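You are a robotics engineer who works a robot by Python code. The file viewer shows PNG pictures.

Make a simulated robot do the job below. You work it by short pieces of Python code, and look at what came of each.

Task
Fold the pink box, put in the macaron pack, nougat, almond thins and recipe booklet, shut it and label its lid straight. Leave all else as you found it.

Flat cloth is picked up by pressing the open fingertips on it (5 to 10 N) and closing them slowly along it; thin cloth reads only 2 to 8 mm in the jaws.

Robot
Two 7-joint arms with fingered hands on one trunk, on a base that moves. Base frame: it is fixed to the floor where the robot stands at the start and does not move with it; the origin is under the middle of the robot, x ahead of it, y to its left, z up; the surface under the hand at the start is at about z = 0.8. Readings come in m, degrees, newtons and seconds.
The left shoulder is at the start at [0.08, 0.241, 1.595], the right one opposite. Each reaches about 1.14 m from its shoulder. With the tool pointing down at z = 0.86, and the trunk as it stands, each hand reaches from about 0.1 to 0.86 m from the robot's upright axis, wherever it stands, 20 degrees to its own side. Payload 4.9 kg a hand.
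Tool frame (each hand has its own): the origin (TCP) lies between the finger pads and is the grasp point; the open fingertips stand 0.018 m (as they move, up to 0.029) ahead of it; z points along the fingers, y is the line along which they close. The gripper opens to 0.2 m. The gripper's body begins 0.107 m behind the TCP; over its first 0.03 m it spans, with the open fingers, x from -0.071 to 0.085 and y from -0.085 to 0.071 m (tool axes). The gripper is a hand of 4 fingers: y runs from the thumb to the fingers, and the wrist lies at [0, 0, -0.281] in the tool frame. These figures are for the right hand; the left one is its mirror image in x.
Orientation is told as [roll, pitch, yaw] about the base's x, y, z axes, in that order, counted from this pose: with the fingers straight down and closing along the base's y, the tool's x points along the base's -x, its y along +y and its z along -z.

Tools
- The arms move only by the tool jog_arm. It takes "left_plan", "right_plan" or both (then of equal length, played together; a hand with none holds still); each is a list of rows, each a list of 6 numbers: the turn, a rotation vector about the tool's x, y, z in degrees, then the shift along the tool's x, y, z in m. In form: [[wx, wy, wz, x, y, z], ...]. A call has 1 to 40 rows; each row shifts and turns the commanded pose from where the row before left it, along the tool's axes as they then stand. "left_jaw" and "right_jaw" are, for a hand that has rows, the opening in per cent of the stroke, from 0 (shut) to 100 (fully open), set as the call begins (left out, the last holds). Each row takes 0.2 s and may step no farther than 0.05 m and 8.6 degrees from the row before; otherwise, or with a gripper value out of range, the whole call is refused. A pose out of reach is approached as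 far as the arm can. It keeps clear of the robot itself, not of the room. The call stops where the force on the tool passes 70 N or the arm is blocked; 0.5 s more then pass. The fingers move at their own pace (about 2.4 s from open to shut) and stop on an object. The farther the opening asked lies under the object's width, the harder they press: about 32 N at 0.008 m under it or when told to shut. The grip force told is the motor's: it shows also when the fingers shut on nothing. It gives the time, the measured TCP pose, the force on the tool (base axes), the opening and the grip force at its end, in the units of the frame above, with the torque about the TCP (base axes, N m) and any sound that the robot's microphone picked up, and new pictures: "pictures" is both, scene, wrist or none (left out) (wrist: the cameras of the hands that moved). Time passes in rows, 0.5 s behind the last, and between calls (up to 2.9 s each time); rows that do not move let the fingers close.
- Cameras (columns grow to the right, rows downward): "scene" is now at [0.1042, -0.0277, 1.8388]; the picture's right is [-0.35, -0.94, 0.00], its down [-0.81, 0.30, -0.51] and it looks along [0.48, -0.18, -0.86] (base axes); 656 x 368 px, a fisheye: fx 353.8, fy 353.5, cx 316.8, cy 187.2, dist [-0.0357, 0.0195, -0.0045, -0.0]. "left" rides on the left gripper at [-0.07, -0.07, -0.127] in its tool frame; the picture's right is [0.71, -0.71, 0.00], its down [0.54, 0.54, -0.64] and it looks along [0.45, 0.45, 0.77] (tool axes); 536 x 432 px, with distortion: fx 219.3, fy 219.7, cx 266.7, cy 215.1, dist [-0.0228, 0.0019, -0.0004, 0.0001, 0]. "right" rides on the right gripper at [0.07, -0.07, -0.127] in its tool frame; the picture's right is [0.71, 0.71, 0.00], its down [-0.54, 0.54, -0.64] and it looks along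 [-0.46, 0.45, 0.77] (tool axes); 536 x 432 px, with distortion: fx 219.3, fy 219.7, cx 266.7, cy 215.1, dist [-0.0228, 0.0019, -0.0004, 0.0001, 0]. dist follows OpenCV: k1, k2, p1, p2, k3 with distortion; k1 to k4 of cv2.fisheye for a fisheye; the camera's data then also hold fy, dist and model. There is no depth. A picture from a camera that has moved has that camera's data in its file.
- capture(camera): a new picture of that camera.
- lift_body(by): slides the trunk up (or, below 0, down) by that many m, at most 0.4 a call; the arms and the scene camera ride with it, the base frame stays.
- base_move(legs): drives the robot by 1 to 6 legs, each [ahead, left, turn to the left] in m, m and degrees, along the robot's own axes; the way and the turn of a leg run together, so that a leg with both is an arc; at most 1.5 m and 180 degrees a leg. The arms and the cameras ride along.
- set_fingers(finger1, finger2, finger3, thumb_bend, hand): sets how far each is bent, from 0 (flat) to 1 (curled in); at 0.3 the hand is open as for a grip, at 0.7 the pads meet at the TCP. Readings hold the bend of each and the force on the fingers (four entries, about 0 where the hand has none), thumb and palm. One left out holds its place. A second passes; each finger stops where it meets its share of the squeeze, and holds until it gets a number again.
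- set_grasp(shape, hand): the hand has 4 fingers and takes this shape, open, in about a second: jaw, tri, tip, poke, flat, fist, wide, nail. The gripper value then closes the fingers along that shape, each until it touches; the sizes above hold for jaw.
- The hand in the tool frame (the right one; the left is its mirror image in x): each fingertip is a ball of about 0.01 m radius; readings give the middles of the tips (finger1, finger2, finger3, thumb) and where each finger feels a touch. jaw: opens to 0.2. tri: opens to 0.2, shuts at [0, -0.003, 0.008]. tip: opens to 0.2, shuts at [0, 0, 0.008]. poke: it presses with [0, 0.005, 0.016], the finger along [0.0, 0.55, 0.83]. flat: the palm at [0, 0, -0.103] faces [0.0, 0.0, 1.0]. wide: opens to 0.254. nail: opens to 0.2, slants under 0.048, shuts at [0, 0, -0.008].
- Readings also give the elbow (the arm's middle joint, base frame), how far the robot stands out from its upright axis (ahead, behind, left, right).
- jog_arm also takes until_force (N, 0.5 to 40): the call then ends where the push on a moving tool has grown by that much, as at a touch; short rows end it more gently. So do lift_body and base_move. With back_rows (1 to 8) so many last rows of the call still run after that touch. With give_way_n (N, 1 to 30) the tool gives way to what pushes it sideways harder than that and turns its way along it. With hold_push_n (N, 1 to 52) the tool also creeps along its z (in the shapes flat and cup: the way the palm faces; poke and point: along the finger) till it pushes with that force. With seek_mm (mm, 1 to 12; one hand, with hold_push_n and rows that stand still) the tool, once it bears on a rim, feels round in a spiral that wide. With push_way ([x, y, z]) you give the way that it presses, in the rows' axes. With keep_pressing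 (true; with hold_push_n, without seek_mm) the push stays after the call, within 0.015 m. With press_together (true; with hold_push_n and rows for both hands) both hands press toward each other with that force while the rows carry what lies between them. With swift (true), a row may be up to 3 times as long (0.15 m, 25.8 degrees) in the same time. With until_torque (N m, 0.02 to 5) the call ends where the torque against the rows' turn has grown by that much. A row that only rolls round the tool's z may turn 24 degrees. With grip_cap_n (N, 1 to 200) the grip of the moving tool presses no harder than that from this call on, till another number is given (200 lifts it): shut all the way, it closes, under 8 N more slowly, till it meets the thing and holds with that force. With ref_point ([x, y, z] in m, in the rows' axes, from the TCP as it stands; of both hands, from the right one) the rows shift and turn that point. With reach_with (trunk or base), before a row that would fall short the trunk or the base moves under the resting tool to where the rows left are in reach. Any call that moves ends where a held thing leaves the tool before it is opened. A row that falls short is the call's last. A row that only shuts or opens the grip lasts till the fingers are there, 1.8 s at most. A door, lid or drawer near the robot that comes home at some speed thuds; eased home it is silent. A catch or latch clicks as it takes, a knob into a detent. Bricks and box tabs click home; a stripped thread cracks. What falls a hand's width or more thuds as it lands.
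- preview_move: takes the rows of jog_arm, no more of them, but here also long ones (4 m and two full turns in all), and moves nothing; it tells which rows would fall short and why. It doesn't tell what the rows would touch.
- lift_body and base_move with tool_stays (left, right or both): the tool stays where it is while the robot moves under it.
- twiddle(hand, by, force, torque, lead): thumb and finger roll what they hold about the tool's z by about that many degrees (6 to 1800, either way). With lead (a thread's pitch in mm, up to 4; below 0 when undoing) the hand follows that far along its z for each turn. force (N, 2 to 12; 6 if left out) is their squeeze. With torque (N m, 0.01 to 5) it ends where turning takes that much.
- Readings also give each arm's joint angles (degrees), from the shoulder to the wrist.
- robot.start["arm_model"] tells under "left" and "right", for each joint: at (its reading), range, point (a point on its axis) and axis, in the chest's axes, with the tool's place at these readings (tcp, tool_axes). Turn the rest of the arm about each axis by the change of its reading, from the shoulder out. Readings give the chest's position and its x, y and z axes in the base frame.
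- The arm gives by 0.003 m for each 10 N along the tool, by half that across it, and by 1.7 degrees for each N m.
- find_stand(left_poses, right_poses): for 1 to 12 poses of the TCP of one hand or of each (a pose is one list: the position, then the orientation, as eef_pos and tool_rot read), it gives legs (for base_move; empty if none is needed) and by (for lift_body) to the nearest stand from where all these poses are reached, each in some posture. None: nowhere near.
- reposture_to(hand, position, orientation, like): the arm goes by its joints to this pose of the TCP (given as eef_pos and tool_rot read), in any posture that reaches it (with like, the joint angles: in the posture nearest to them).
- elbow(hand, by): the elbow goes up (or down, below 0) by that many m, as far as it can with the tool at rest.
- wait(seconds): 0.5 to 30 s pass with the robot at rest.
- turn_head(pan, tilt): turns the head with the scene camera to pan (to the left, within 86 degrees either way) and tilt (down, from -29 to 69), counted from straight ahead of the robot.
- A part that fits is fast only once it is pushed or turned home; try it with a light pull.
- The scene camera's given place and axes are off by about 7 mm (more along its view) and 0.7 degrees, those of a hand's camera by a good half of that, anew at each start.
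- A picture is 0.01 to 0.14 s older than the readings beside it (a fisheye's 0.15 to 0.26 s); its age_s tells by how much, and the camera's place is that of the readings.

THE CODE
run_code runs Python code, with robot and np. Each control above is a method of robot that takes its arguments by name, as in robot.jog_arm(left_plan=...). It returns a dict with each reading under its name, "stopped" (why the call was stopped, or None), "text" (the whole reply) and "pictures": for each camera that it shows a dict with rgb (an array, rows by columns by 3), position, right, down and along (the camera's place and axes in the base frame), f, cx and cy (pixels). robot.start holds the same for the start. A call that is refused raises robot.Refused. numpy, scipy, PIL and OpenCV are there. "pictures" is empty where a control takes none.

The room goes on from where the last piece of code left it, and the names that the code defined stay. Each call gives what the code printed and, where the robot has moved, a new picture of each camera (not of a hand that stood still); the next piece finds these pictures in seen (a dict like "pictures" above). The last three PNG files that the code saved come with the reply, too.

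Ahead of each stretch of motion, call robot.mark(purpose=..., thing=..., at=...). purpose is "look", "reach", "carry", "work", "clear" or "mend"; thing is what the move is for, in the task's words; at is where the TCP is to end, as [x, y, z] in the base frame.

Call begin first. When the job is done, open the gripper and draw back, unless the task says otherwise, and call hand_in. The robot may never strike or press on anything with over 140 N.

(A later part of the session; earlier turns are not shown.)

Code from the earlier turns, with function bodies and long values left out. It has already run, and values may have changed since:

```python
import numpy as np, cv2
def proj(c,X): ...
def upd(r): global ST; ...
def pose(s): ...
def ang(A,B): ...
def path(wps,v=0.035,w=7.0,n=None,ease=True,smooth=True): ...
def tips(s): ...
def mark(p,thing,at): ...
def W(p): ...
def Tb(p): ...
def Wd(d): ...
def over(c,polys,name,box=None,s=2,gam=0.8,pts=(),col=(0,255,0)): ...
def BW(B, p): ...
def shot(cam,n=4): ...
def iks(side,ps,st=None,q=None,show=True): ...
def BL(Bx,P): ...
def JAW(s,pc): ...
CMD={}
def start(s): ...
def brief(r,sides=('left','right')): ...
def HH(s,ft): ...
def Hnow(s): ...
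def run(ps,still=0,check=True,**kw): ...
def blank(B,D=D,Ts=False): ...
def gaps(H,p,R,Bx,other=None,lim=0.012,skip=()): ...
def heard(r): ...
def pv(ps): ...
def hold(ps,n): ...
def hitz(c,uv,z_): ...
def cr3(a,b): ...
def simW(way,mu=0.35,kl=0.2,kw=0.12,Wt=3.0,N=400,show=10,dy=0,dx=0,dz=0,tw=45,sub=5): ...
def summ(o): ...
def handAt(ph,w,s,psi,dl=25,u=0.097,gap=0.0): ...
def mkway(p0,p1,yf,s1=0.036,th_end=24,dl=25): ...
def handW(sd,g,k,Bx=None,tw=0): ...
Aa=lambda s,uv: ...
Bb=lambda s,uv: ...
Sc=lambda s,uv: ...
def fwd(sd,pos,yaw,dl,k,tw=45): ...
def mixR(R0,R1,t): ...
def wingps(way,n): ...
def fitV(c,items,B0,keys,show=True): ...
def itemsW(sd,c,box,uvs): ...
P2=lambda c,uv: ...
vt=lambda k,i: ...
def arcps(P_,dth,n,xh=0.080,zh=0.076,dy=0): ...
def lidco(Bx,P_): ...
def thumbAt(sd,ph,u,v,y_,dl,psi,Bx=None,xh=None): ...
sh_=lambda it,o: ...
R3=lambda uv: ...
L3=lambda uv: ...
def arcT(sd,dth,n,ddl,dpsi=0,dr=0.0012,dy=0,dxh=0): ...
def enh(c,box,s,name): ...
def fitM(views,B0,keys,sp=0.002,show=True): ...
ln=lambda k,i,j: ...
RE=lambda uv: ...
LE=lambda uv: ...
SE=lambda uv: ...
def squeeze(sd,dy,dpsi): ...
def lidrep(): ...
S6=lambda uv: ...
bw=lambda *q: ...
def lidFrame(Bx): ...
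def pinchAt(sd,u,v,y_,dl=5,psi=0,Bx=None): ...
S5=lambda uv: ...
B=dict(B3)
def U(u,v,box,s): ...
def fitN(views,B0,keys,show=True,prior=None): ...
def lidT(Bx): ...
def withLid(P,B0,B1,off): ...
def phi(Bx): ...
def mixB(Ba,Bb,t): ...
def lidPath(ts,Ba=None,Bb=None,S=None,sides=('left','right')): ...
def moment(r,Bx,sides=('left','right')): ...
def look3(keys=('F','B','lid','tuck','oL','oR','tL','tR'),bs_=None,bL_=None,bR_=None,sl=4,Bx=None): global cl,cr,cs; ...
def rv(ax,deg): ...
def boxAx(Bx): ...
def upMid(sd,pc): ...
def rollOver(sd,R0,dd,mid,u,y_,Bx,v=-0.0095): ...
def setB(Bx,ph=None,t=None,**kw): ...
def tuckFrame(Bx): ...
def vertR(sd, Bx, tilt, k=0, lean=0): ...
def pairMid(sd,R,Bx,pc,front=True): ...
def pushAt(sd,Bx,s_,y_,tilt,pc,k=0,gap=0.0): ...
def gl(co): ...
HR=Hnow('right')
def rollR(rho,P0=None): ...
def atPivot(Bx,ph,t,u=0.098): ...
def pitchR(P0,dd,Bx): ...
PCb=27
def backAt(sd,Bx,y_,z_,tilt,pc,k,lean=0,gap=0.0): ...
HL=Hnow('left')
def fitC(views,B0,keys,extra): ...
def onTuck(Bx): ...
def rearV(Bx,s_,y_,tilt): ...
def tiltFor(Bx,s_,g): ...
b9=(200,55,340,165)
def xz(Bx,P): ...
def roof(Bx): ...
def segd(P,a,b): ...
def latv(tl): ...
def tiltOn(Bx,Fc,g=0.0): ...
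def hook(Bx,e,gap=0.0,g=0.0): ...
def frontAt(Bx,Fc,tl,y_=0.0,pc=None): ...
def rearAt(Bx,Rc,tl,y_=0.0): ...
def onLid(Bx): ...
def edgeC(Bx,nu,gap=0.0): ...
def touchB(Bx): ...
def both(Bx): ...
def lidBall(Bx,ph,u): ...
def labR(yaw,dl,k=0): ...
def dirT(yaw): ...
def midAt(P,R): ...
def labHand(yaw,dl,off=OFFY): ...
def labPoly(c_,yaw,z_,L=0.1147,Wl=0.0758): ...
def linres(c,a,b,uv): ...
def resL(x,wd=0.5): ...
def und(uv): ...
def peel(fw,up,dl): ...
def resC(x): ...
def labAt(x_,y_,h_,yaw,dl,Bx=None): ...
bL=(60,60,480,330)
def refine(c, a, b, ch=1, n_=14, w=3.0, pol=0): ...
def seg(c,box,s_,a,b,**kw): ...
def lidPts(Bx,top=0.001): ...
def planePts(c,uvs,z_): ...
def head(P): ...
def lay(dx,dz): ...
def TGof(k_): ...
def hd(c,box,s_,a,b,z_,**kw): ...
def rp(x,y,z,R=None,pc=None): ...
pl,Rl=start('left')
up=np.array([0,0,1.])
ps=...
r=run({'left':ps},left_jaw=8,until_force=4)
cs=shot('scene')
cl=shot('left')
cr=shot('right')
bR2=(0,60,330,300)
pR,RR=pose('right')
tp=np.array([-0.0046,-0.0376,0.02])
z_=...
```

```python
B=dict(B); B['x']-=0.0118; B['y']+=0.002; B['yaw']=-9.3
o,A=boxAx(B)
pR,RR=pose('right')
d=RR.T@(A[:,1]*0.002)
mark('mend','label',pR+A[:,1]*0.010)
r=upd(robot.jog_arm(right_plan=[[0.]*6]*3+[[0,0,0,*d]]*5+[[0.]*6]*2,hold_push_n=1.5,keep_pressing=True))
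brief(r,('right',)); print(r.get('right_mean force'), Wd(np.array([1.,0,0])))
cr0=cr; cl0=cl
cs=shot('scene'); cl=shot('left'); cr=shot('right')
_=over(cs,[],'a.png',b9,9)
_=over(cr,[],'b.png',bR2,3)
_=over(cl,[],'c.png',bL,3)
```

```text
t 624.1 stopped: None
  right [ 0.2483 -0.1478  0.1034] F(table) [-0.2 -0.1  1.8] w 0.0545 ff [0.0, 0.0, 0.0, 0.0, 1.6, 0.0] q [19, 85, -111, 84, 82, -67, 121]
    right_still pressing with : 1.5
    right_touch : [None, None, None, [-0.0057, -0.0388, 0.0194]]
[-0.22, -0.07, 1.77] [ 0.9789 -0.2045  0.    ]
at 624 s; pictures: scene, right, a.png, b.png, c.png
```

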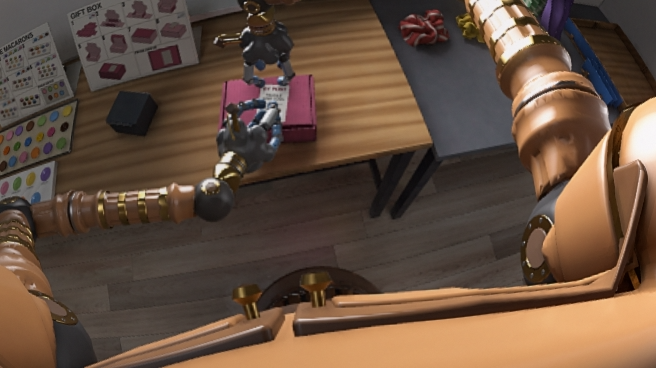

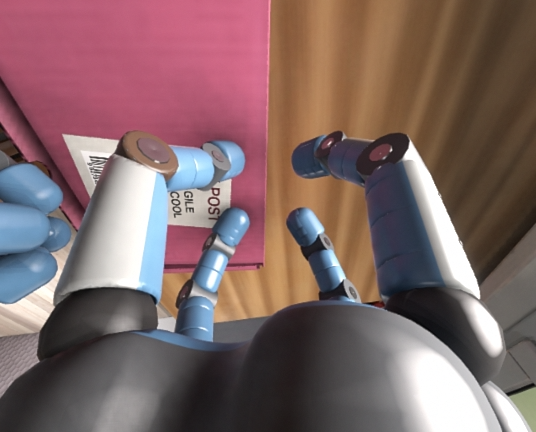

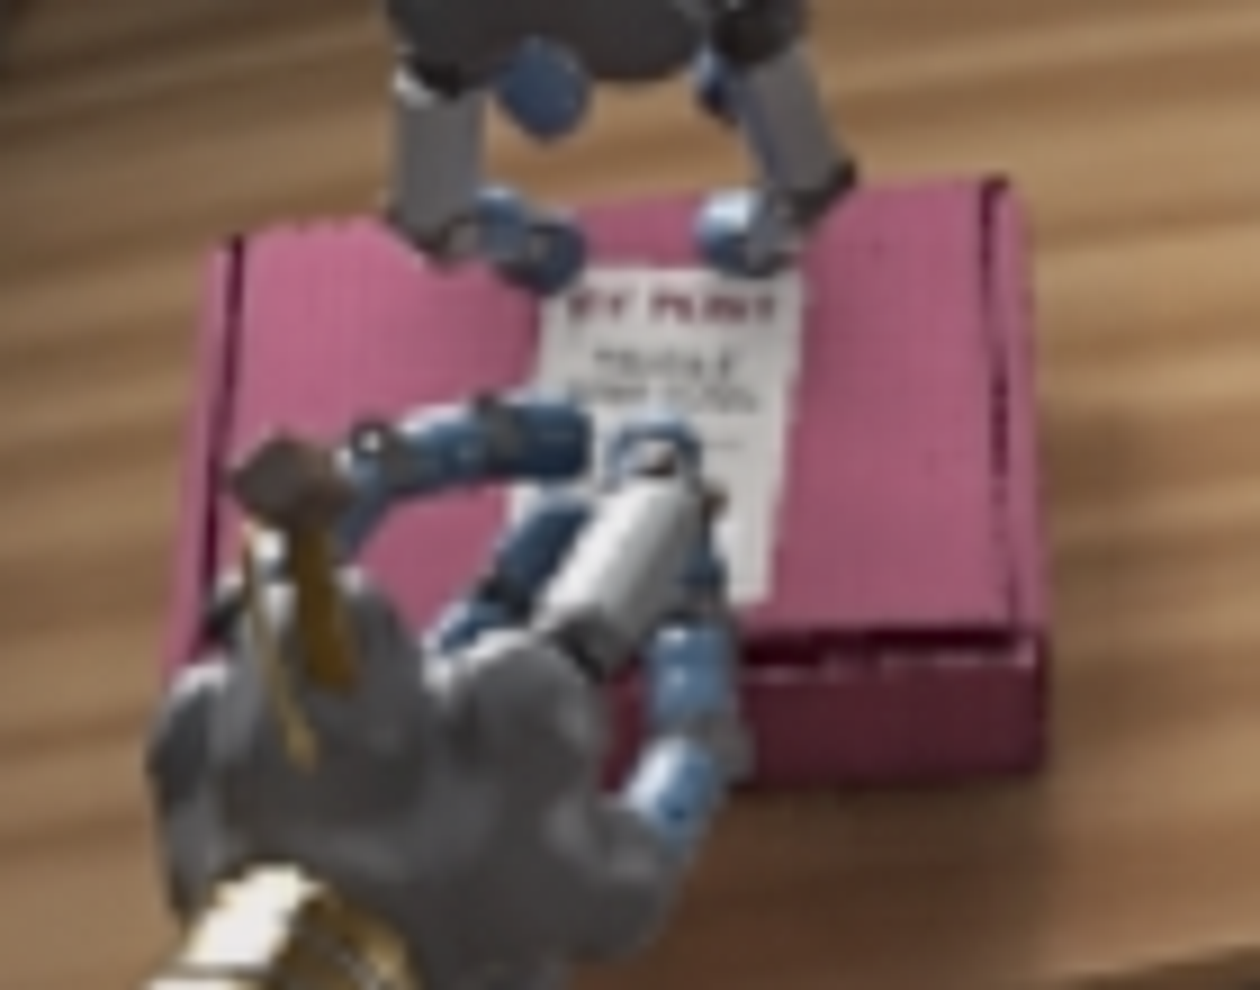

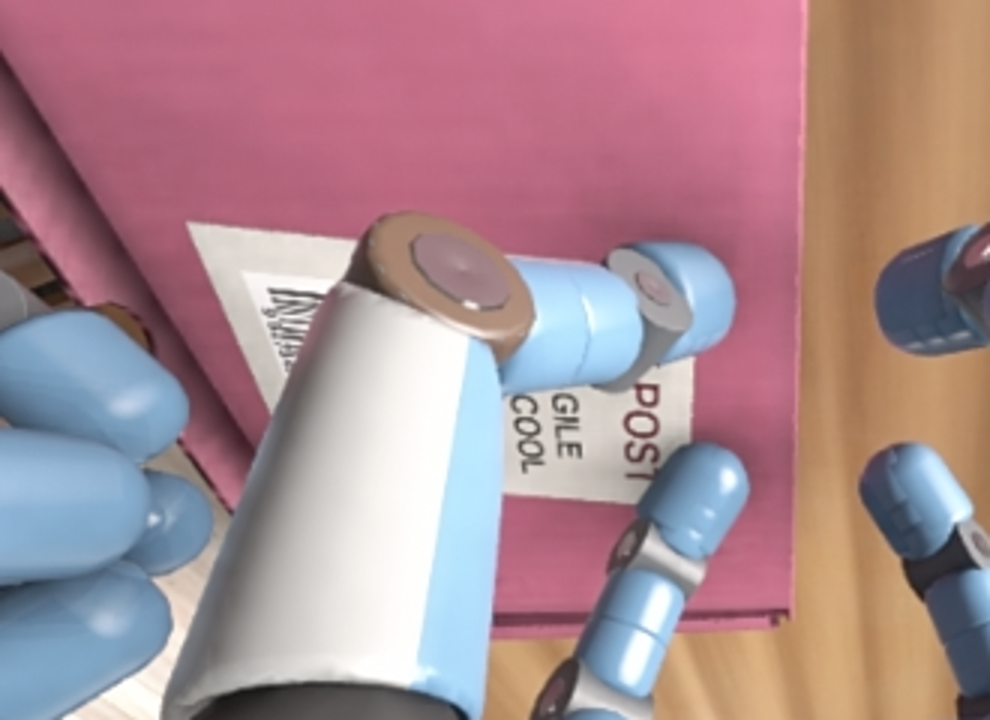

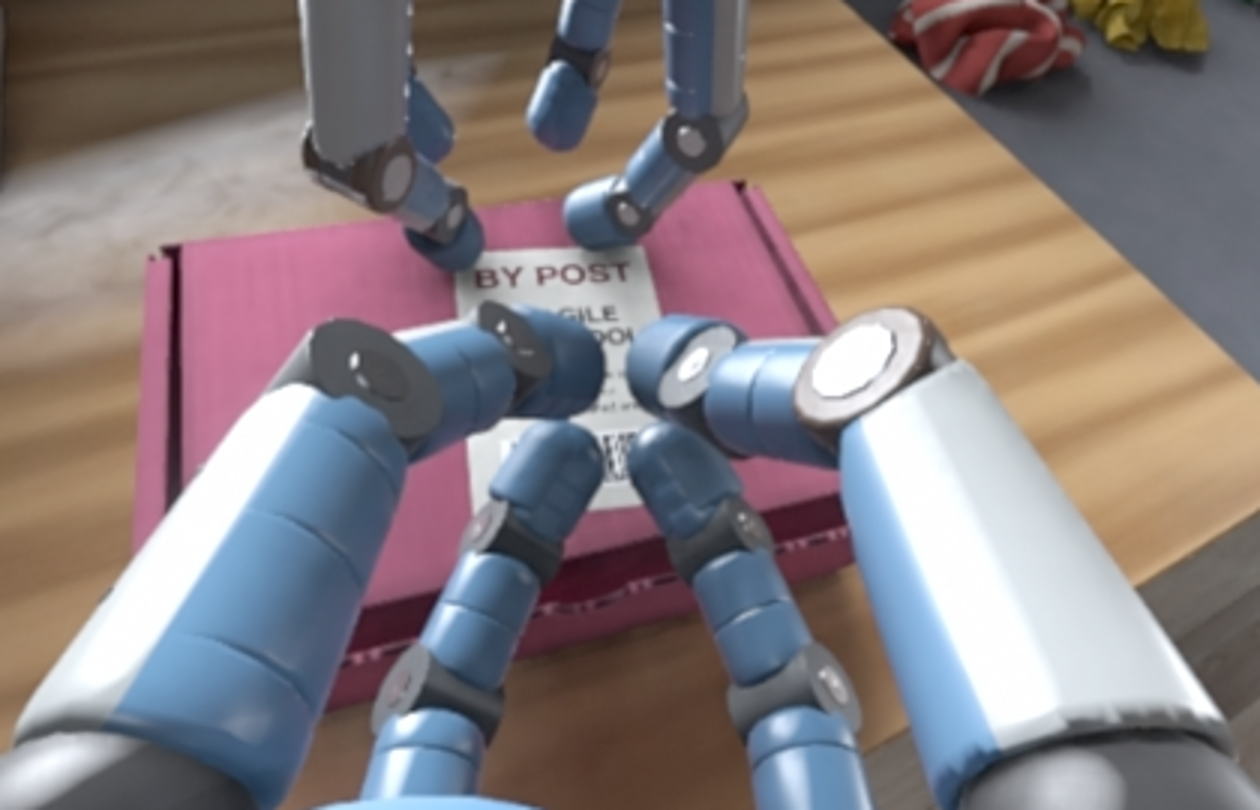

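```python
zL=0.079
def lineOf(P):
    P=P[:,:2]; m=P.mean(0); vt=np.linalg.svd(P-m)[2]; return m,vt[0]
def inter(l1,l2):
    t=np.linalg.solve(np.c_[l1[1],-l2[1]],l2[0]-l1[0]); return l1[0]+t[0]*l1[1]
Pr=planePts(cr,seg(cr,bR2,3,(512,494),(630,502),ch=1),zL); Pf=planePts(cr,seg(cr,bR2,3,(694,365),(692,438),ch=1),zL)
Pl=planePts(cr,seg(cr,bR2,3,(198,223),(350,238),ch=1),zL); Pn=planePts(cr,seg(cr,bR2,3,(192,232),(266,402),ch=1),zL)
Ph=planePts(cr,seg(cr,bR2,3,(806,20),(791,600),ch=2),zL)
print([head(P) for P in (Pr,Pf,Pl,Pn,Ph)])
hl=np.radians(-16.4); ux=np.array([np.cos(hl),np.sin(hl)]); uy=np.array([-ux[1],ux[0]])
Lr=(Pr.mean(0)[:2],ux); Lf=(Pf.mean(0)[:2],uy); Ll=(Pl.mean(0)[:2],ux); Ln=(Pn.mean(0)[:2],uy)
LC=dict(FR=inter(Lr,Lf),FL=inter(Ll,Lf),NL=inter(Ll,Ln),NR=inter(Lr,Ln))
for k,v in LC.items(): print(k,v.round(4),BL(B,W([*v,zL])[None]).round(4))
print('hinge',BL(B,W(Ph.mean(0))[None]).round(4))
print(BL(B,tips('right')).round(4))
ft=np.array(JAW('right',PCb),float)
for ln in (-6,6):
    R_=vertR('right',B,7,-1,ln); print(ln,((ft@R_.T)@A).round(4), round(ang(R_,pose('right')[1]),1))
```

```text
[(np.float64(-18.14), 0.15), (np.float64(-15.67), 0.09), (np.float64(-16.69), 0.09), (np.float64(-16.23), 0.03), (np.float64(-9.08), 0.18)]
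FR [ 0.2061 -0.1886] [[ 0.0516 -0.0559  0.075 ]]
FL [ 0.2282 -0.1135] [[0.0613 0.0218 0.075 ]]
NL [ 0.1184 -0.0811] [[-0.0523  0.036   0.075 ]]
NR [ 0.0963 -0.1562] [[-0.062  -0.0417  0.075 ]]
hinge [[0.0867 0.002  0.075 ]]
[[ 0.1132  0.0186  0.0926]
 [ 0.1129 -0.0342  0.0933]
 [ 0.0618 -0.0362  0.0901]
 [ 0.0608  0.0171  0.0902]]
-6 [[ 0.0273  0.0252 -0.0074]
 [ 0.0266 -0.0269 -0.002 ]
 [-0.0253 -0.0269 -0.0084]
 [-0.0247  0.0252 -0.0138]] 7.0
6 [[ 0.0266  0.0269 -0.002 ]
 [ 0.0273 -0.0252 -0.0074]
 [-0.0247 -0.0252 -0.0138]
 [-0.0253  0.0269 -0.0084]] 6.8
at 624 s; pictures: none, as the robot has not moved
```

```python
RE=vertR('right',B,7,-1,6)
def fp(i,x,y,z,R,pc=None):
    ft=np.array(JAW('right',PCb if pc is None else pc),float)[i]
    return (BW(B,[x,y,z]).ravel()-R@ft,R)
p0=pose('right'); t3=BL(B,tips('right'))[2]; print(t3)
ps=[fp(2,t3[0],t3[1],t3[2]+0.004,p0[1]),
    fp(2,0.055,-0.045,0.0975,mixR(p0[1],RE,0.35)),
    fp(2,0.046,-0.056,0.098,mixR(p0[1],RE,0.7)),
    fp(2,0.039,-0.065,0.096,RE),
    fp(2,0.037,-0.068,0.093,RE)]+[fp(2,0.037,-0.068,z,RE) for z in (0.091,0.0895,0.088,0.0865,0.085)]
Hl=Hnow('left'); pl,Rl=pose('left'); Hr=Hnow('right')
print([gaps(Hr,*p_,None,(Hl,pl,Rl),0.03) for p_ in ps[::3]])
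mark('mend','label',ps[-3][0])
CMD.pop('right',None)
r=run({'right':ps},until_force=1.5)
print(BL(B,tips('right')).round(4))
cr=shot('right'); cl=shot('left')
_=over(cr,[],'b.png',bR2,3)
_=over(cl,[],'c.png',bL,3)
```

```text
[ 0.0618 -0.0362  0.0901]
[{}, {}, {}, {}]
t 627.8 stopped: stopped in row 10 (right hand): the force on the tool changed by as much as was asked; the commanded pose now lies on the row's line, as far along as the tool got
  right [ 0.219  -0.1779  0.1041] F(table) [-0.6 -0.4  1.5] w 0.0534 ff [0.0, 0.0, 1.3, 0.1, 0.0, 0.0] q [28, 85, -112, 97, 75, -62, 128]
    right_touch : [None, None, [-0.0351, 0.0037, 0.0187], None]
[[ 0.0897 -0.0157  0.0975]
 [ 0.089  -0.0682  0.0927]
 [ 0.0381 -0.0692  0.0868]
 [ 0.0375 -0.0162  0.0924]]
at 628 s; pictures: scene, right, b.png, c.png
```

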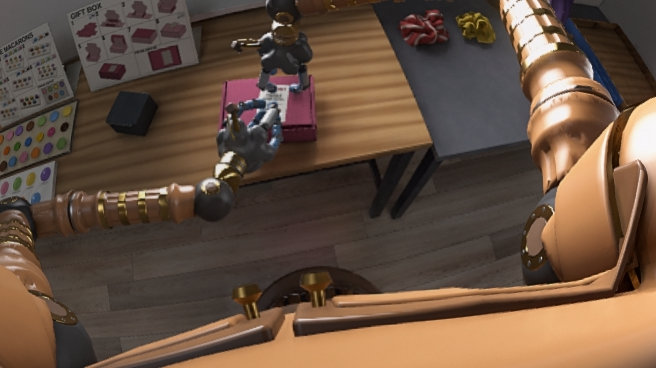

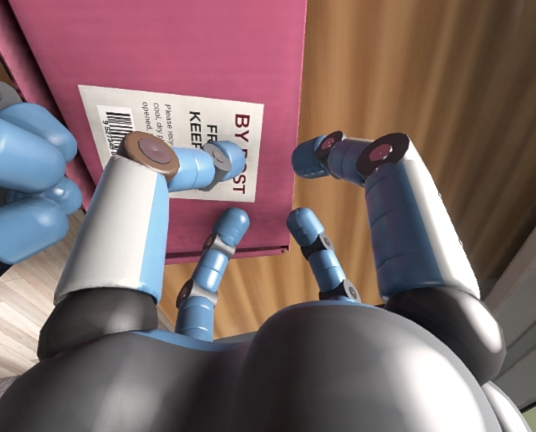

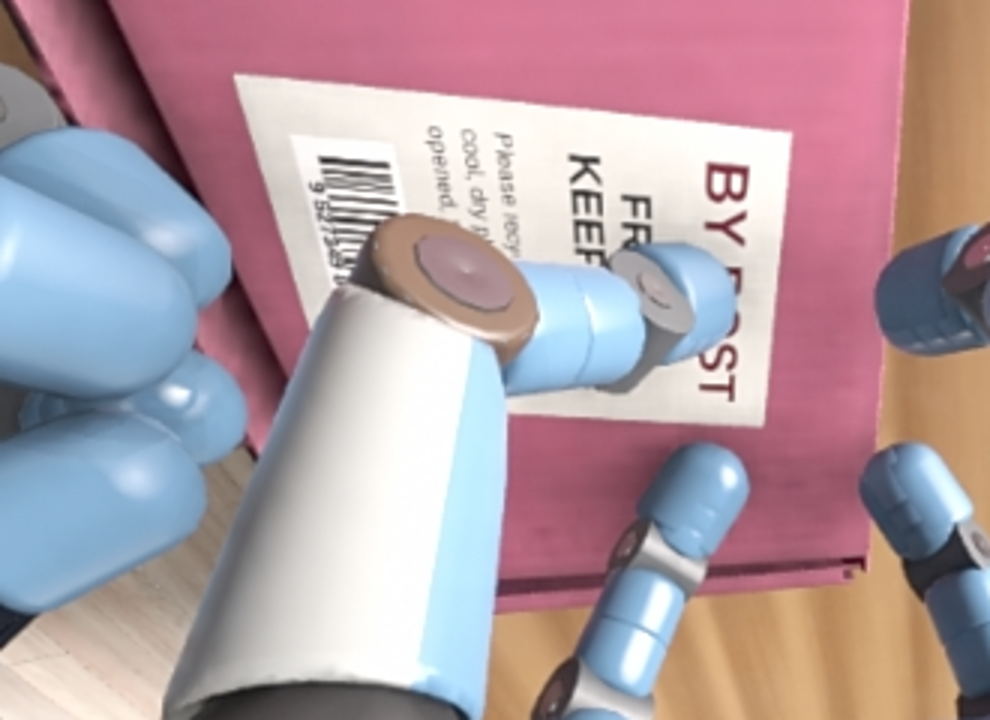

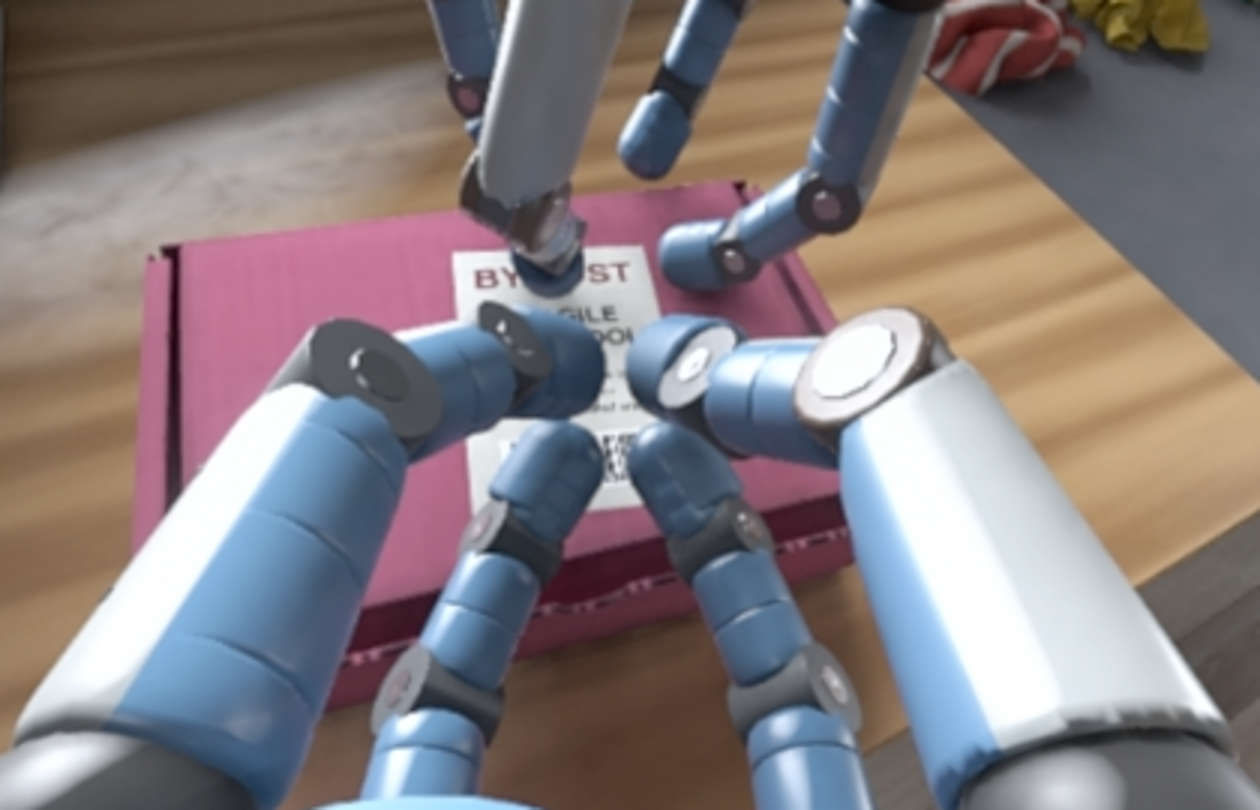

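```python
p0,R_=start('right')
ps=[(p0+A[:,1]*d,R_) for d in np.arange(0.002,0.0161,0.002)]
mark('mend','label',ps[-1][0])
r=run({'right':ps},still=2,until_force=4)
print(r.get('right_mean force'))
print(BL(B,tips('right')).round(4))
cs=shot('scene'); cr=shot('right'); cl=shot('left')
_=over(cs,[],'a.png',b9,9)
_=over(cr,[],'b.png',bR2,3)
_=over(cl,[],'c.png',bL,3)
```

```text
t 629.7 stopped: stopped in row 7 (right hand): the force on the tool changed by as much as was asked; the commanded pose now lies on the row's line, as far along as the tool got
  right [ 0.2206 -0.167   0.106 ] F(table) [ 0.3 -1.7  0.4] w 0.0536 ff [0.0, 0.0, 1.2, 0.1, 0.0, 0.0] q [27, 84, -112, 96, 75, -62, 128]
    right_touch : [None, None, [-0.0366, -0.0063, 0.0183], None]
None
[[ 0.0895 -0.0047  0.0994]
 [ 0.0888 -0.0573  0.0947]
 [ 0.038  -0.0583  0.0887]
 [ 0.0373 -0.0052  0.0942]]
at 630 s; pictures: scene, right, a.png, b.png, c.png
```

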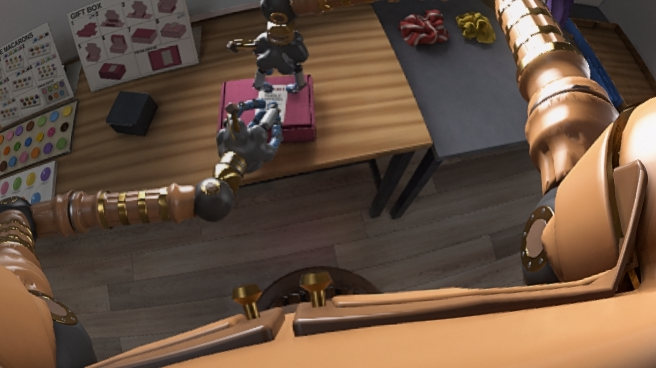

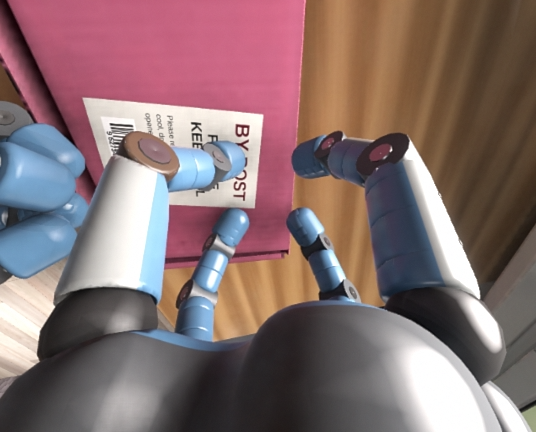

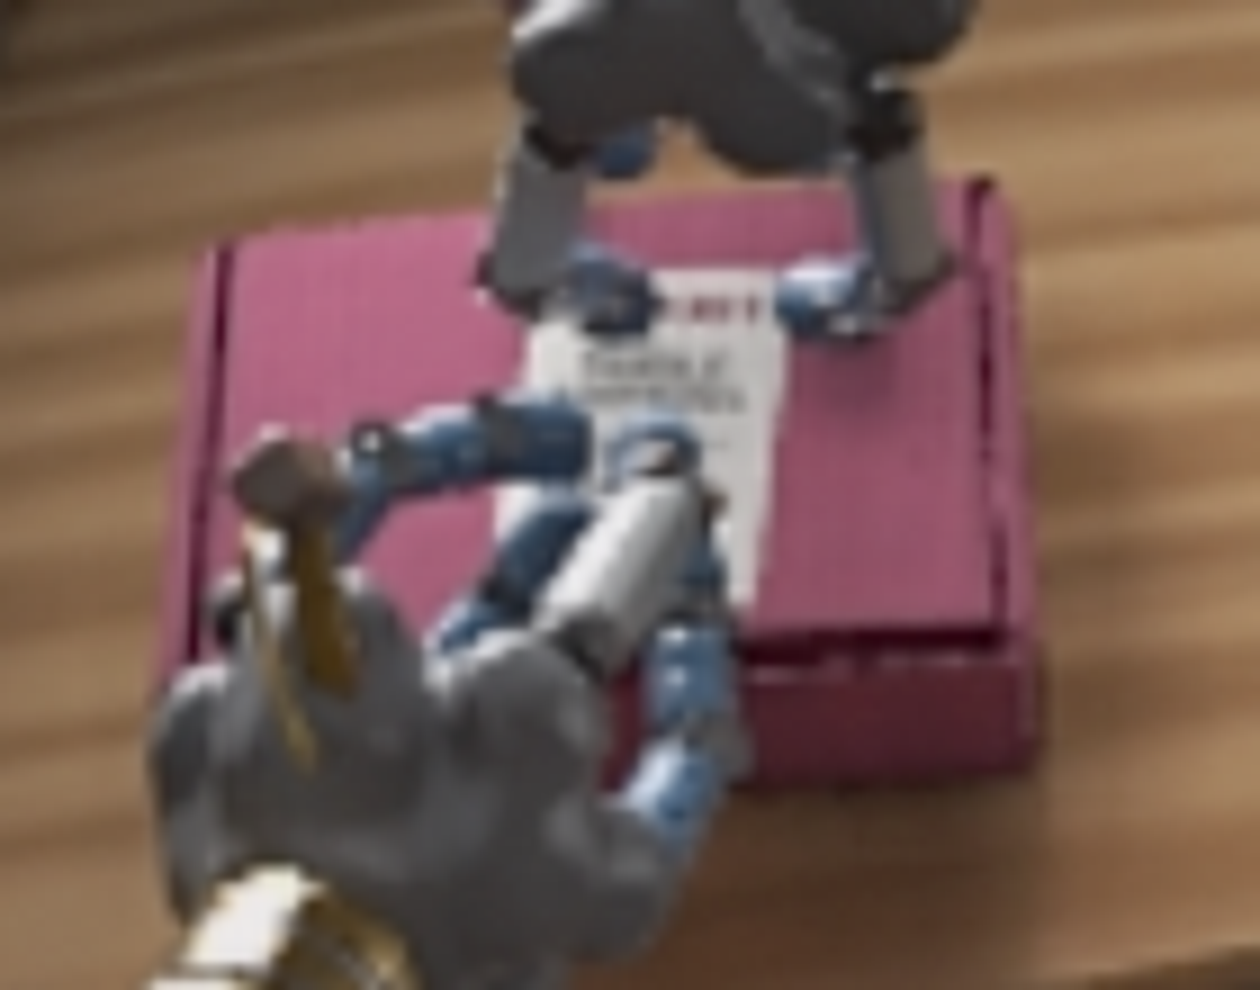

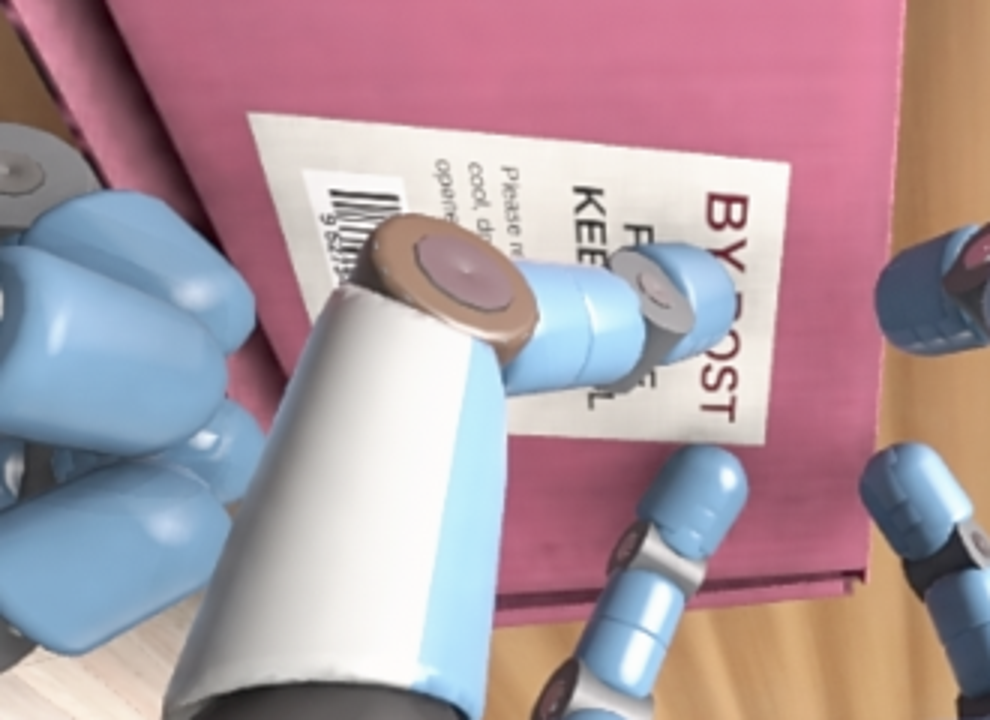

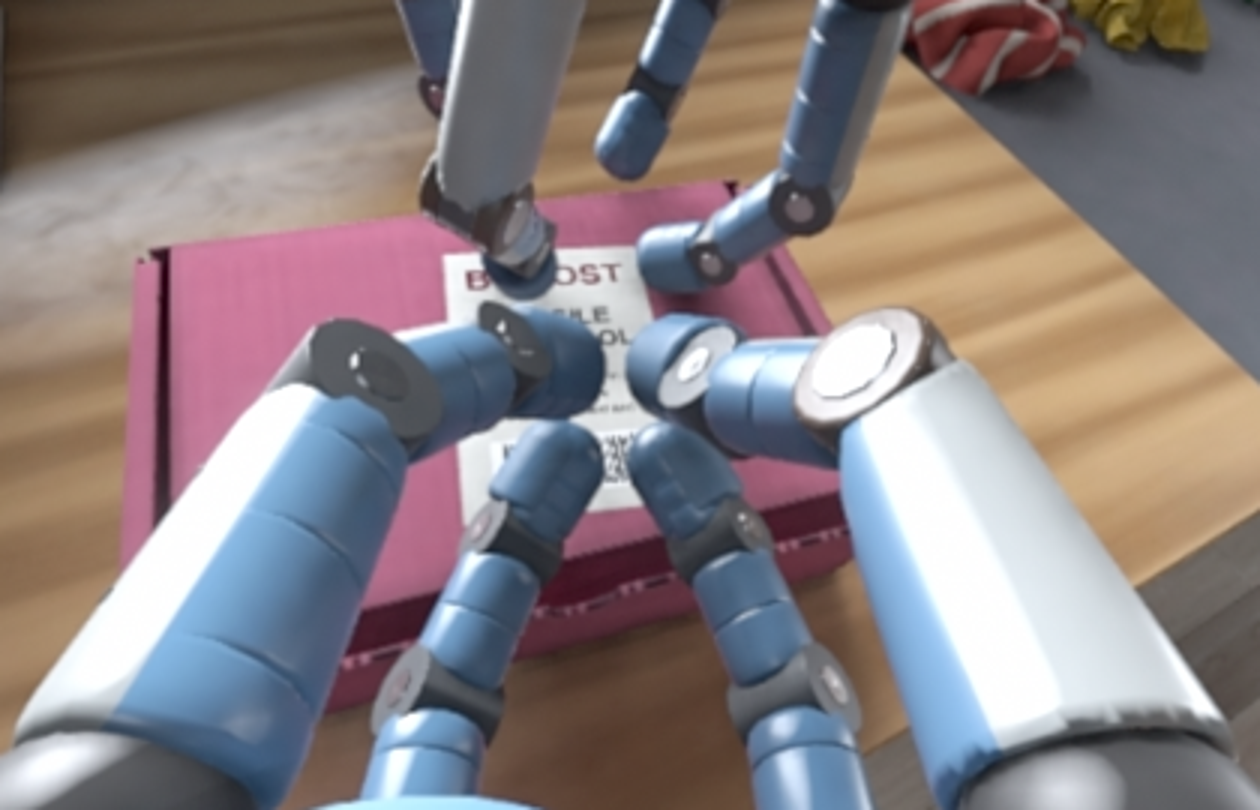

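```python
r=upd(robot.wait(seconds=1.0))
brief(r,('right','left'))
print({k:v for k,v in r.items() if 'force' in k or 'torque' in k or 'touch' in k})
print(BL(B,tips('right')).round(4))
```

```text
t 630.7 stopped: None
  right [ 0.2204 -0.167   0.1058] F(table) [-0.6 -1.9  1.7] w 0.0534 ff [0.0, 0.1, 3.6, 0.0, 0.0, 0.0] q [27, 84, -112, 96, 75, -62, 128]
  left [ 0.1    -0.1213  0.1336] F(table) [-0.1 -0.2 -0. ] w 0.0156 ff [0.0, 0.0, 0.0, 0.1, 0.0, 0.1] q [55, 62, -137, 127, 144, 60, 56]
    right_touch : [None, None, [-0.0346, -0.0022, 0.0195], None]
{'left_force': [-0.4, 0.0, 0.5], 'left_mean force': [-0.16, -0.2, -0.03], 'left_torque': [0.01, -0.03, -0.01], 'left_finger_force': 0.1, 'left_finger forces': [0.0, 0.0, 0.0, 0.1, 0.0, 0.1], 'right_force': [-1.7, -2.4, 3.2], 'right_mean force': [-0.94, -1.74, 1.73], 'right_torque': [-0.1, 0.11, 0.05], 'right_finger_force': 0.1, 'right_finger forces': [0.0, 0.1, 3.6, 0.0, 0.0, 0.0], 'right_touch': [None, None, [-0.0346, -0.0022, 0.0195], None]}
[[ 0.0893 -0.0047  0.0991]
 [ 0.0886 -0.0572  0.0945]
 [ 0.0378 -0.0583  0.0886]
 [ 0.037  -0.0053  0.094 ]]
at 631 s; pictures: scene
```

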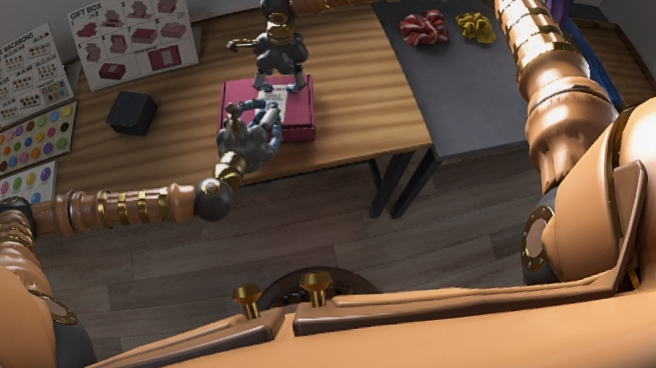

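```python
cl=shot('left'); cr=shot('right'); cs=shot('scene')
B['y']+=0.004; B['x']+=0.0006
o,A=boxAx(B)
PB=blank(B)
print({k:BL(B,np.array(v)).round(4).tolist() for k,v in PB.items() if k in ('oL','oR','lid')})
for z_ in (0.079,0.083):
    Pw=planePts(cl,seg(cl,bL,3,(134,275),(121,545),ch=2),z_); print(head(Pw),BL(B,np.array([W(p) for p in Pw[[0,-1]]])).round(4))
    Pw=planePts(cl,seg(cl,bL,3,(180,245),(410,218),ch=2),z_); print(head(Pw),BL(B,np.array([W(p) for p in Pw[[0,-1]]])).round(4))
for z_ in (0.076,0.079):
    for nm,a,b,ch in (('labR',(515,434),(660,440),1),('labL',(260,113),(780,161),1),('labF',(789,175),(766,435),1),('hinge',(904,20),(868,570),2)):
        Pw=planePts(cr,seg(cr,bR2,3,a,b,ch=ch),z_); print(z_,nm,head(Pw),BL(B,np.array([W(p) for p in Pw[[0,-1]]])).round(4).tolist())
_=over(cl,[PB[k] for k in ('oL','lid','oR')],'c.png',bL,3)
pR,RR=pose('right'); print('touch',BL(B,(pR+RR@np.array([-0.0356,-0.0042,0.019]))[None]).round(4))
```

```text
{'lid': [[0.0805, -0.1098, 0.0765], [-0.0734, -0.1098, 0.075], [-0.0734, 0.1098, 0.075], [0.0805, 0.1098, 0.0765]], 'oL': [[-0.0788, 0.1241, 0.0], [-0.0788, 0.1241, 0.0775], [0.0788, 0.1241, 0.0775], [0.0788, 0.1241, 0.0]], 'oR': [[-0.0788, -0.1241, 0.0], [-0.0788, -0.1241, 0.0775], [0.0788, -0.1241, 0.0775], [0.0788, -0.1241, 0.0]]}
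(np.float64(-8.87), 0.25) [[ 0.0759  0.1291  0.075 ]
 [-0.0336  0.128   0.075 ]]
(np.float64(-7.97), 0.51) [[0.0899 0.1136 0.075 ]
 [0.0898 0.0276 0.075 ]]
(np.float64(-8.87), 0.24) [[ 0.0714  0.1269  0.079 ]
 [-0.0359  0.1259  0.079 ]]
(np.float64(-7.97), 0.5) [[0.0851 0.1118 0.079 ]
 [0.085  0.0276 0.079 ]]
0.076 labR (np.float64(-16.93), 0.08) [[-0.0185, -0.048, 0.072], [0.0222, -0.0534, 0.072]]
0.076 labL (np.float64(-15.96), 0.04) [[-0.0518, 0.0355, 0.072], [0.0594, 0.0224, 0.072]]
0.076 labF (np.float64(-15.7), 0.1) [[0.0617, 0.0191, 0.072], [0.0534, -0.0541, 0.072]]
0.076 hinge (np.float64(-9.0), 1.35) [[0.0875, 0.0504, 0.072], [0.0879, -0.114, 0.072]]
0.079 labR (np.float64(-16.93), 0.08) [[-0.0173, -0.0462, 0.075], [0.0226, -0.0515, 0.075]]
0.079 labL (np.float64(-15.96), 0.04) [[-0.0501, 0.0358, 0.075], [0.0592, 0.023, 0.075]]
0.079 labF (np.float64(-15.7), 0.1) [[0.0614, 0.0197, 0.075], [0.0532, -0.0522, 0.075]]
0.079 hinge (np.float64(-9.0), 1.33) [[0.0868, 0.0505, 0.075], [0.0871, -0.111, 0.075]]
touch [[ 0.0371 -0.0566  0.0774]]
at 631 s; pictures: c.png
```

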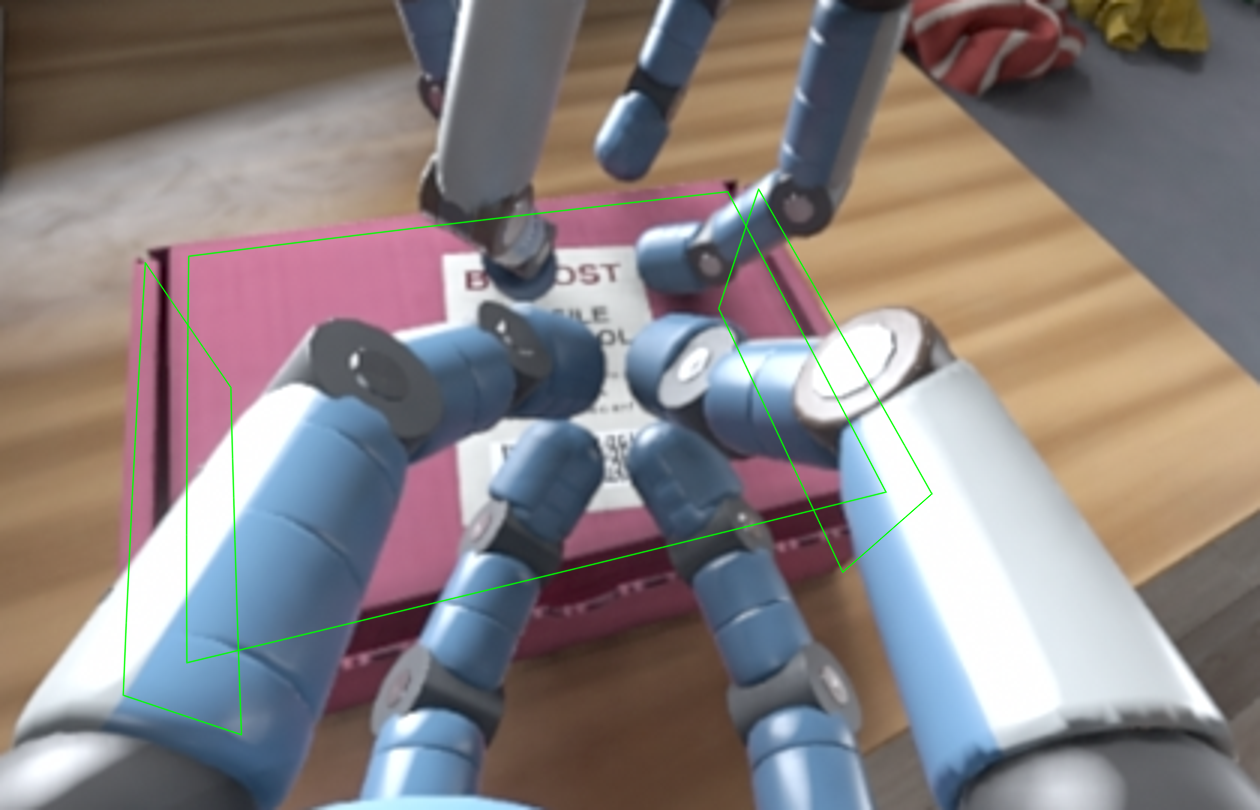

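```python
def toolR(sd,zw,cw):
    sx=-1 if sd=='left' else 1
    c=np.array([sx,-1,0])/2**.5; zt=np.array([0,0,1.]); T=np.c_[c,np.cross(zt,c),zt]
    zw=np.array(zw,float); zw/=np.linalg.norm(zw); cw=np.array(cw,float); cw=cw-zw*(cw@zw); cw/=np.linalg.norm(cw)
    return A@np.c_[cw,np.cross(zw,cw),zw]@T.T
RS=toolR('left',[0,-1,-1],[0,-1,1])
ftL=np.array(JAW('left',27),float); lowL=np.argsort((ftL@RS.T)[:,2])[:2]; print(lowL,((ftL@RS.T)@A).round(4))
def lstop(x,y,z): return (BW(B,[x,y,z]).ravel()-RS@ftL[lowL].mean(0),RS)
LS=lstop(0.036,0.1425,0.063)
pl,Rl=start('left')
wl=[(pl,Rl),(BW(B,[-0.06,0.07,0.15]).ravel(),mixR(Rl,RS,0.4)),(BW(B,[0.01,0.15,0.125]).ravel(),mixR(Rl,RS,0.88)),(LS[0]-RS[:,2]*0.015,RS),LS]
psL=path(wl,0.028,7)
# right: thumb in front, its side square to the label's edge
hl=np.radians(-7.2); ex=np.array([np.cos(hl),np.sin(hl),0]); ey=np.array([-ex[1],ex[0],0]); t_=np.radians(12)
zw=np.array([0,0,-np.cos(t_)])+ex*np.sin(t_)          # leans so that the thumb is lowest
yw=ex*np.cos(t_)+np.array([0,0,np.sin(t_)])
RT=A@np.c_[np.cross(yw,zw),yw,zw]
ftR=np.array(JAW('right',PCb),float); print(((ftR@RT.T)@A).round(4), ang(RT,pose('right')[1]))
pr_,Rr_=start('right')
TH=lambda y,z,x=0.036: fp(3,x,y,z,RT)
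e_=TH(-0.070,0.096)
wr=[(pr_,Rr_),(pr_+np.array([0,0,0.012])-A[:,1]*0.004,mixR(Rr_,RT,0.08)),((pr_+e_[0])/2+np.array([0,0,0.014]),mixR(Rr_,RT,0.55)),e_]
psR=path(wr,0.028,7,n=len(psL))
print(len(psL),len(psR),pv({'left':psL,'right':psR}))
HL=HH('left',ftL); HR=HH('right',ftR)
for a_,b_ in zip(psL,psR): print(gaps(HL,*a_,B,(HR,*b_),0.015),gaps(HR,*b_,B,None,0.012))
print(iks('left',psL)); print(iks('right',psR))
```

```text
[1 2] [[ 0.0262 -0.0242  0.0128]
 [ 0.0262  0.0128 -0.0242]
 [-0.0262  0.0128 -0.0242]
 [-0.0262 -0.0242  0.0128]]
[[ 0.0063  0.0365 -0.0078]
 [ 0.0376 -0.0047 -0.0001]
 [-0.003  -0.0369 -0.0078]
 [-0.0343  0.0043 -0.0155]] 38.74700609250576
Traceback (most recent call last):
  File "code458", line 24, in <module>
    print(len(psL),len(psR),pv({'left':psL,'right':psR}))
                            ~~^^^^^^^^^^^^^^^^^^^^^^^^^^
  File "code253", line 4, in pv
    a={s+'_plan':rows(start(s),x) for s,x in ps.items()}; r_=robot.preview_move(**a); return [l for l in r_['text'].split('\n') if 'reach' in l or 'short' in l][0][:200]
                                                             ~~~~~~~~~~~~~~~~~~^^^^^
Refused: give rows for one hand, or as many for the one as for the other
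at 631 s; pictures: none, as the robot has not moved
```

```python
print(len(psL),len(psR))
n_=max(len(psL),len(psR)); psL=hold(psL,n_); psR=hold(psR,n_)
print(pv({'left':psL,'right':psR}))
HL=HH('left',ftL); HR=HH('right',ftR)
for a_,b_ in zip(psL,psR): print(gaps(HL,*a_,B,(HR,*b_),0.015),gaps(HR,*b_,B,None,0.012))
print(iks('left',psL)); print(iks('right',psR))
```

```text
14 17
right hand would fall short: row 7, 8 (row 7: the arm would meet the other arm; short by 0.011 m and 1.0 degrees; another posture of the arm reaches the last pose; with reach_with the robot looks for 
{} {}
{} {}
{'hand:f1': 7, 'hand:th': 15} {}
{'hand:f1': -8, 'hand:f2': 10, 'hand:f3': 11, 'hand:th': -4} {}
{'hand:f1': -25, 'hand:f3': -11, 'hand:th': -27} {'table:f1': -8, 'table:th': 11}
{'hand:f1': -32, 'hand:f2': -1, 'hand:f3': -22, 'hand:th': -29, 'hand:palm': -9, 'hand:cam': 7, 'hand:wrist': 12} {'table:f1': -31, 'table:th': -14}
{'hand:f1': -11, 'hand:f2': -6, 'hand:f3': -17, 'hand:th': -54, 'hand:palm': -33, 'hand:cam': -4, 'hand:wrist': 4} {'table:f1': -27, 'table:f2': -12, 'table:f3': 9, 'table:th': -29}
{'hand:f3': -38, 'hand:th': -22, 'hand:palm': -10} {'table:f1': -30, 'table:f2': -27, 'table:f3': -11, 'table:th': -28}
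{'hand:f3': -27, 'hand:palm': 8} {'table:f1': -29, 'table:f2': -29, 'table:f3': -19, 'table:th': -30}
{'hand:f3': 11} {'base:f1': 8, 'base:th': 5, 'F:f1': 5, 'F:th': 5, 'tuck:th': 7, 'eFL:f1': 5, 'oL:f1': 3, 'iL:f1': 10, 'table:f1': -27, 'table:f2': -31, 'table:f3': -25, 'table:th': -29}
{} {'base:f1': -11, 'base:th': -12, 'F:th': -9, 'tuck:f1': 7, 'tuck:th': -13, 'eFL:f1': -10, 'oL:f1': -9, 'iL:f1': -13, 'wL:f1': -3, 'table:f1': -28, 'table:f2': -29, 'table:f3': -30, 'table:th': -27}
{'table:f2': -2, 'table:f3': 8} {'base:f1': -9, 'base:f2': 2, 'base:th': -9, 'F:f2': -12, 'F:f3': 7, 'tuck:f2': -7, 'tuck:th': 6, 'eFL:f2': -10, 'oL:f2': -7, 'iL:f1': 8, 'iL:f2': -5, 'wL:f1': -10, 'wL:f2': 7, 'table:f1': -29, 'table:f2': -32, 'table:f3': -31, 'table:th': -27}
{'table:f1': 13, 'table:f2': -22, 'table:f3': -11} {'base:f1': -12, 'base:f2': -11, 'base:th': -11, 'F:f2': -1, 'F:f3': -12, 'lid:f1': 5, 'lid:f2': 3, 'lid:f3': 5, 'lid:th': 6, 'tuck:f2': 1, 'tuck:f3': -7, 'eFL:f2': -12, 'oL:f2': -9, 'iL:f2': -10, 'wL:f2': -4, 'table:f1': -28, 'table:f2': -31, 'table:f3': -30, 'table:th': -27, 'table:palm': 12}
{'table:f1': 5, 'table:f2': -31, 'table:f3': -20} {'base:f1': -13, 'base:f2': -14, 'base:f3': -3, 'base:th': -13, 'F:f3': -12, 'lid:f1': -6, 'lid:f2': -7, 'lid:f3': -7, 'lid:th': -6, 'tuck:f3': -12, 'iL:f2': 9, 'wL:f2': -10, 'table:f1': -27, 'table:f2': -29, 'table:f3': -29, 'table:th': -27, 'table:palm': 1, 'table:cam': 12}
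{'table:f1': 5, 'table:f2': -31, 'table:f3': -20} {'base:f1': -13, 'base:f2': -14, 'base:f3': -14, 'base:th': -13, 'F:f3': -3, 'B:f1': -5, 'lid:f1': -9, 'lid:f2': -10, 'lid:f3': -10, 'lid:th': -9, 'tuck:f3': -7, 'table:f1': -27, 'table:f2': -28, 'table:f3': -28, 'table:th': -27, 'table:palm': -10, 'table:cam': 0, 'table:wrist': 10}
{'table:f1': 5, 'table:f2': -31, 'table:f3': -20} {'base:f1': -9, 'base:f2': -12, 'base:f3': -11, 'base:th': -11, 'B:f1': -12, 'lid:f1': -11, 'lid:f2': -11, 'lid:f3': -12, 'lid:th': -11, 'tuck:f3': 11, 'iR:th': 11, 'wR:th': -5, 'table:f1': -27, 'table:f2': -27, 'table:f3': -27, 'table:th': -27, 'table:palm': -20, 'table:cam': -11, 'table:wrist': 0}
{'table:f1': 5, 'table:f2': -31, 'table:f3': -20} {'base:f1': 0, 'base:f2': -12, 'base:f3': -12, 'base:th': -12, 'B:f1': -10, 'lid:f1': -10, 'lid:f2': -10, 'lid:f3': -9, 'lid:th': -10, 'eBR:th': 4, 'oR:th': 6, 'iR:th': 0, 'wR:th': -13, 'table:f1': -31, 'table:f2': -31, 'table:f3': -31, 'table:th': -31, 'table:palm': -25, 'table:cam': -17, 'table:wrist': -5}
left ik [  45.   78. -116.   78.  136.  -51.   43.] err 0.0001
[  44.633    78.1489 -116.0046   77.7716  135.615   -51.246    42.9613]
right ik [ -37.   63. -113.   56.   66.  -64.  124.] err 0.0002
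[ -36.6317   63.3336 -112.6288   56.1188   65.7926  -63.7411  124.0103]
at 631 s; pictures: scene
```

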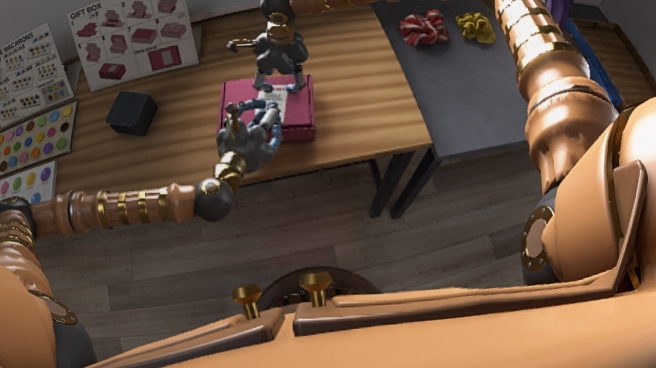

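```python
import types
mine=['RS','RT','TH','HL','HR','LS','LC','Lr','Lf','Ll','Ln','zL','ux','uy','ex','ey','zw','yw','t_','e_','hl','d','up','tp','PB','Pw','Pl','Pr','Pf','Pn','Ph','RE','RR','pR','ft','ftL','ftR','wl','wr','n_','H','Hl','Hr','w1','w2','w3','zs','zz','pt','p0','t3','lowL','fp','rp','hd','inter','lineOf','toolR','lstop','a','b','l1','l2','P','f','z','k','v','nm','uv','ch','ln','pc','o','A']
import dis
def gl(code):
    s={i.argval for i in dis.get_instructions(code) if i.opname=='LOAD_GLOBAL'}
    for c in code.co_consts:
        if isinstance(c,types.CodeType): s|=gl(c)
    return s
for nm_,fn in list(globals().items()):
    if isinstance(fn,types.FunctionType) and fn.__code__.co_filename.startswith('code'):
        u_=gl(fn.__code__)&set(mine)
        if u_: print(nm_,fn.__code__.co_filename,u_)
for fn in (W,Tb,Wd): print(gl(fn.__code__))
import linecache
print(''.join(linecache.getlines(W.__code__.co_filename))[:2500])
```

```text
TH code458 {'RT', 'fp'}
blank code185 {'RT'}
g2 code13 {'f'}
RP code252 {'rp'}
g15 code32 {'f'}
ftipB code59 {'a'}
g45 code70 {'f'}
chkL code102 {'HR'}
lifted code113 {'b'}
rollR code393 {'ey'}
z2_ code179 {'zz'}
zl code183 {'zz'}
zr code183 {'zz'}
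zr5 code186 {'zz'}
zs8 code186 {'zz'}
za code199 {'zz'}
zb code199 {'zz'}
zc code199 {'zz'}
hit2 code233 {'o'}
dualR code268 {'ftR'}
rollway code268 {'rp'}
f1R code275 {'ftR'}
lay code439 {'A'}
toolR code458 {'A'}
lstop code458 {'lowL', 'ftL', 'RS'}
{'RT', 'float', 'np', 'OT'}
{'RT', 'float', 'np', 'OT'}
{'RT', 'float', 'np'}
at 631 s; pictures: none, as the robot has not moved
```

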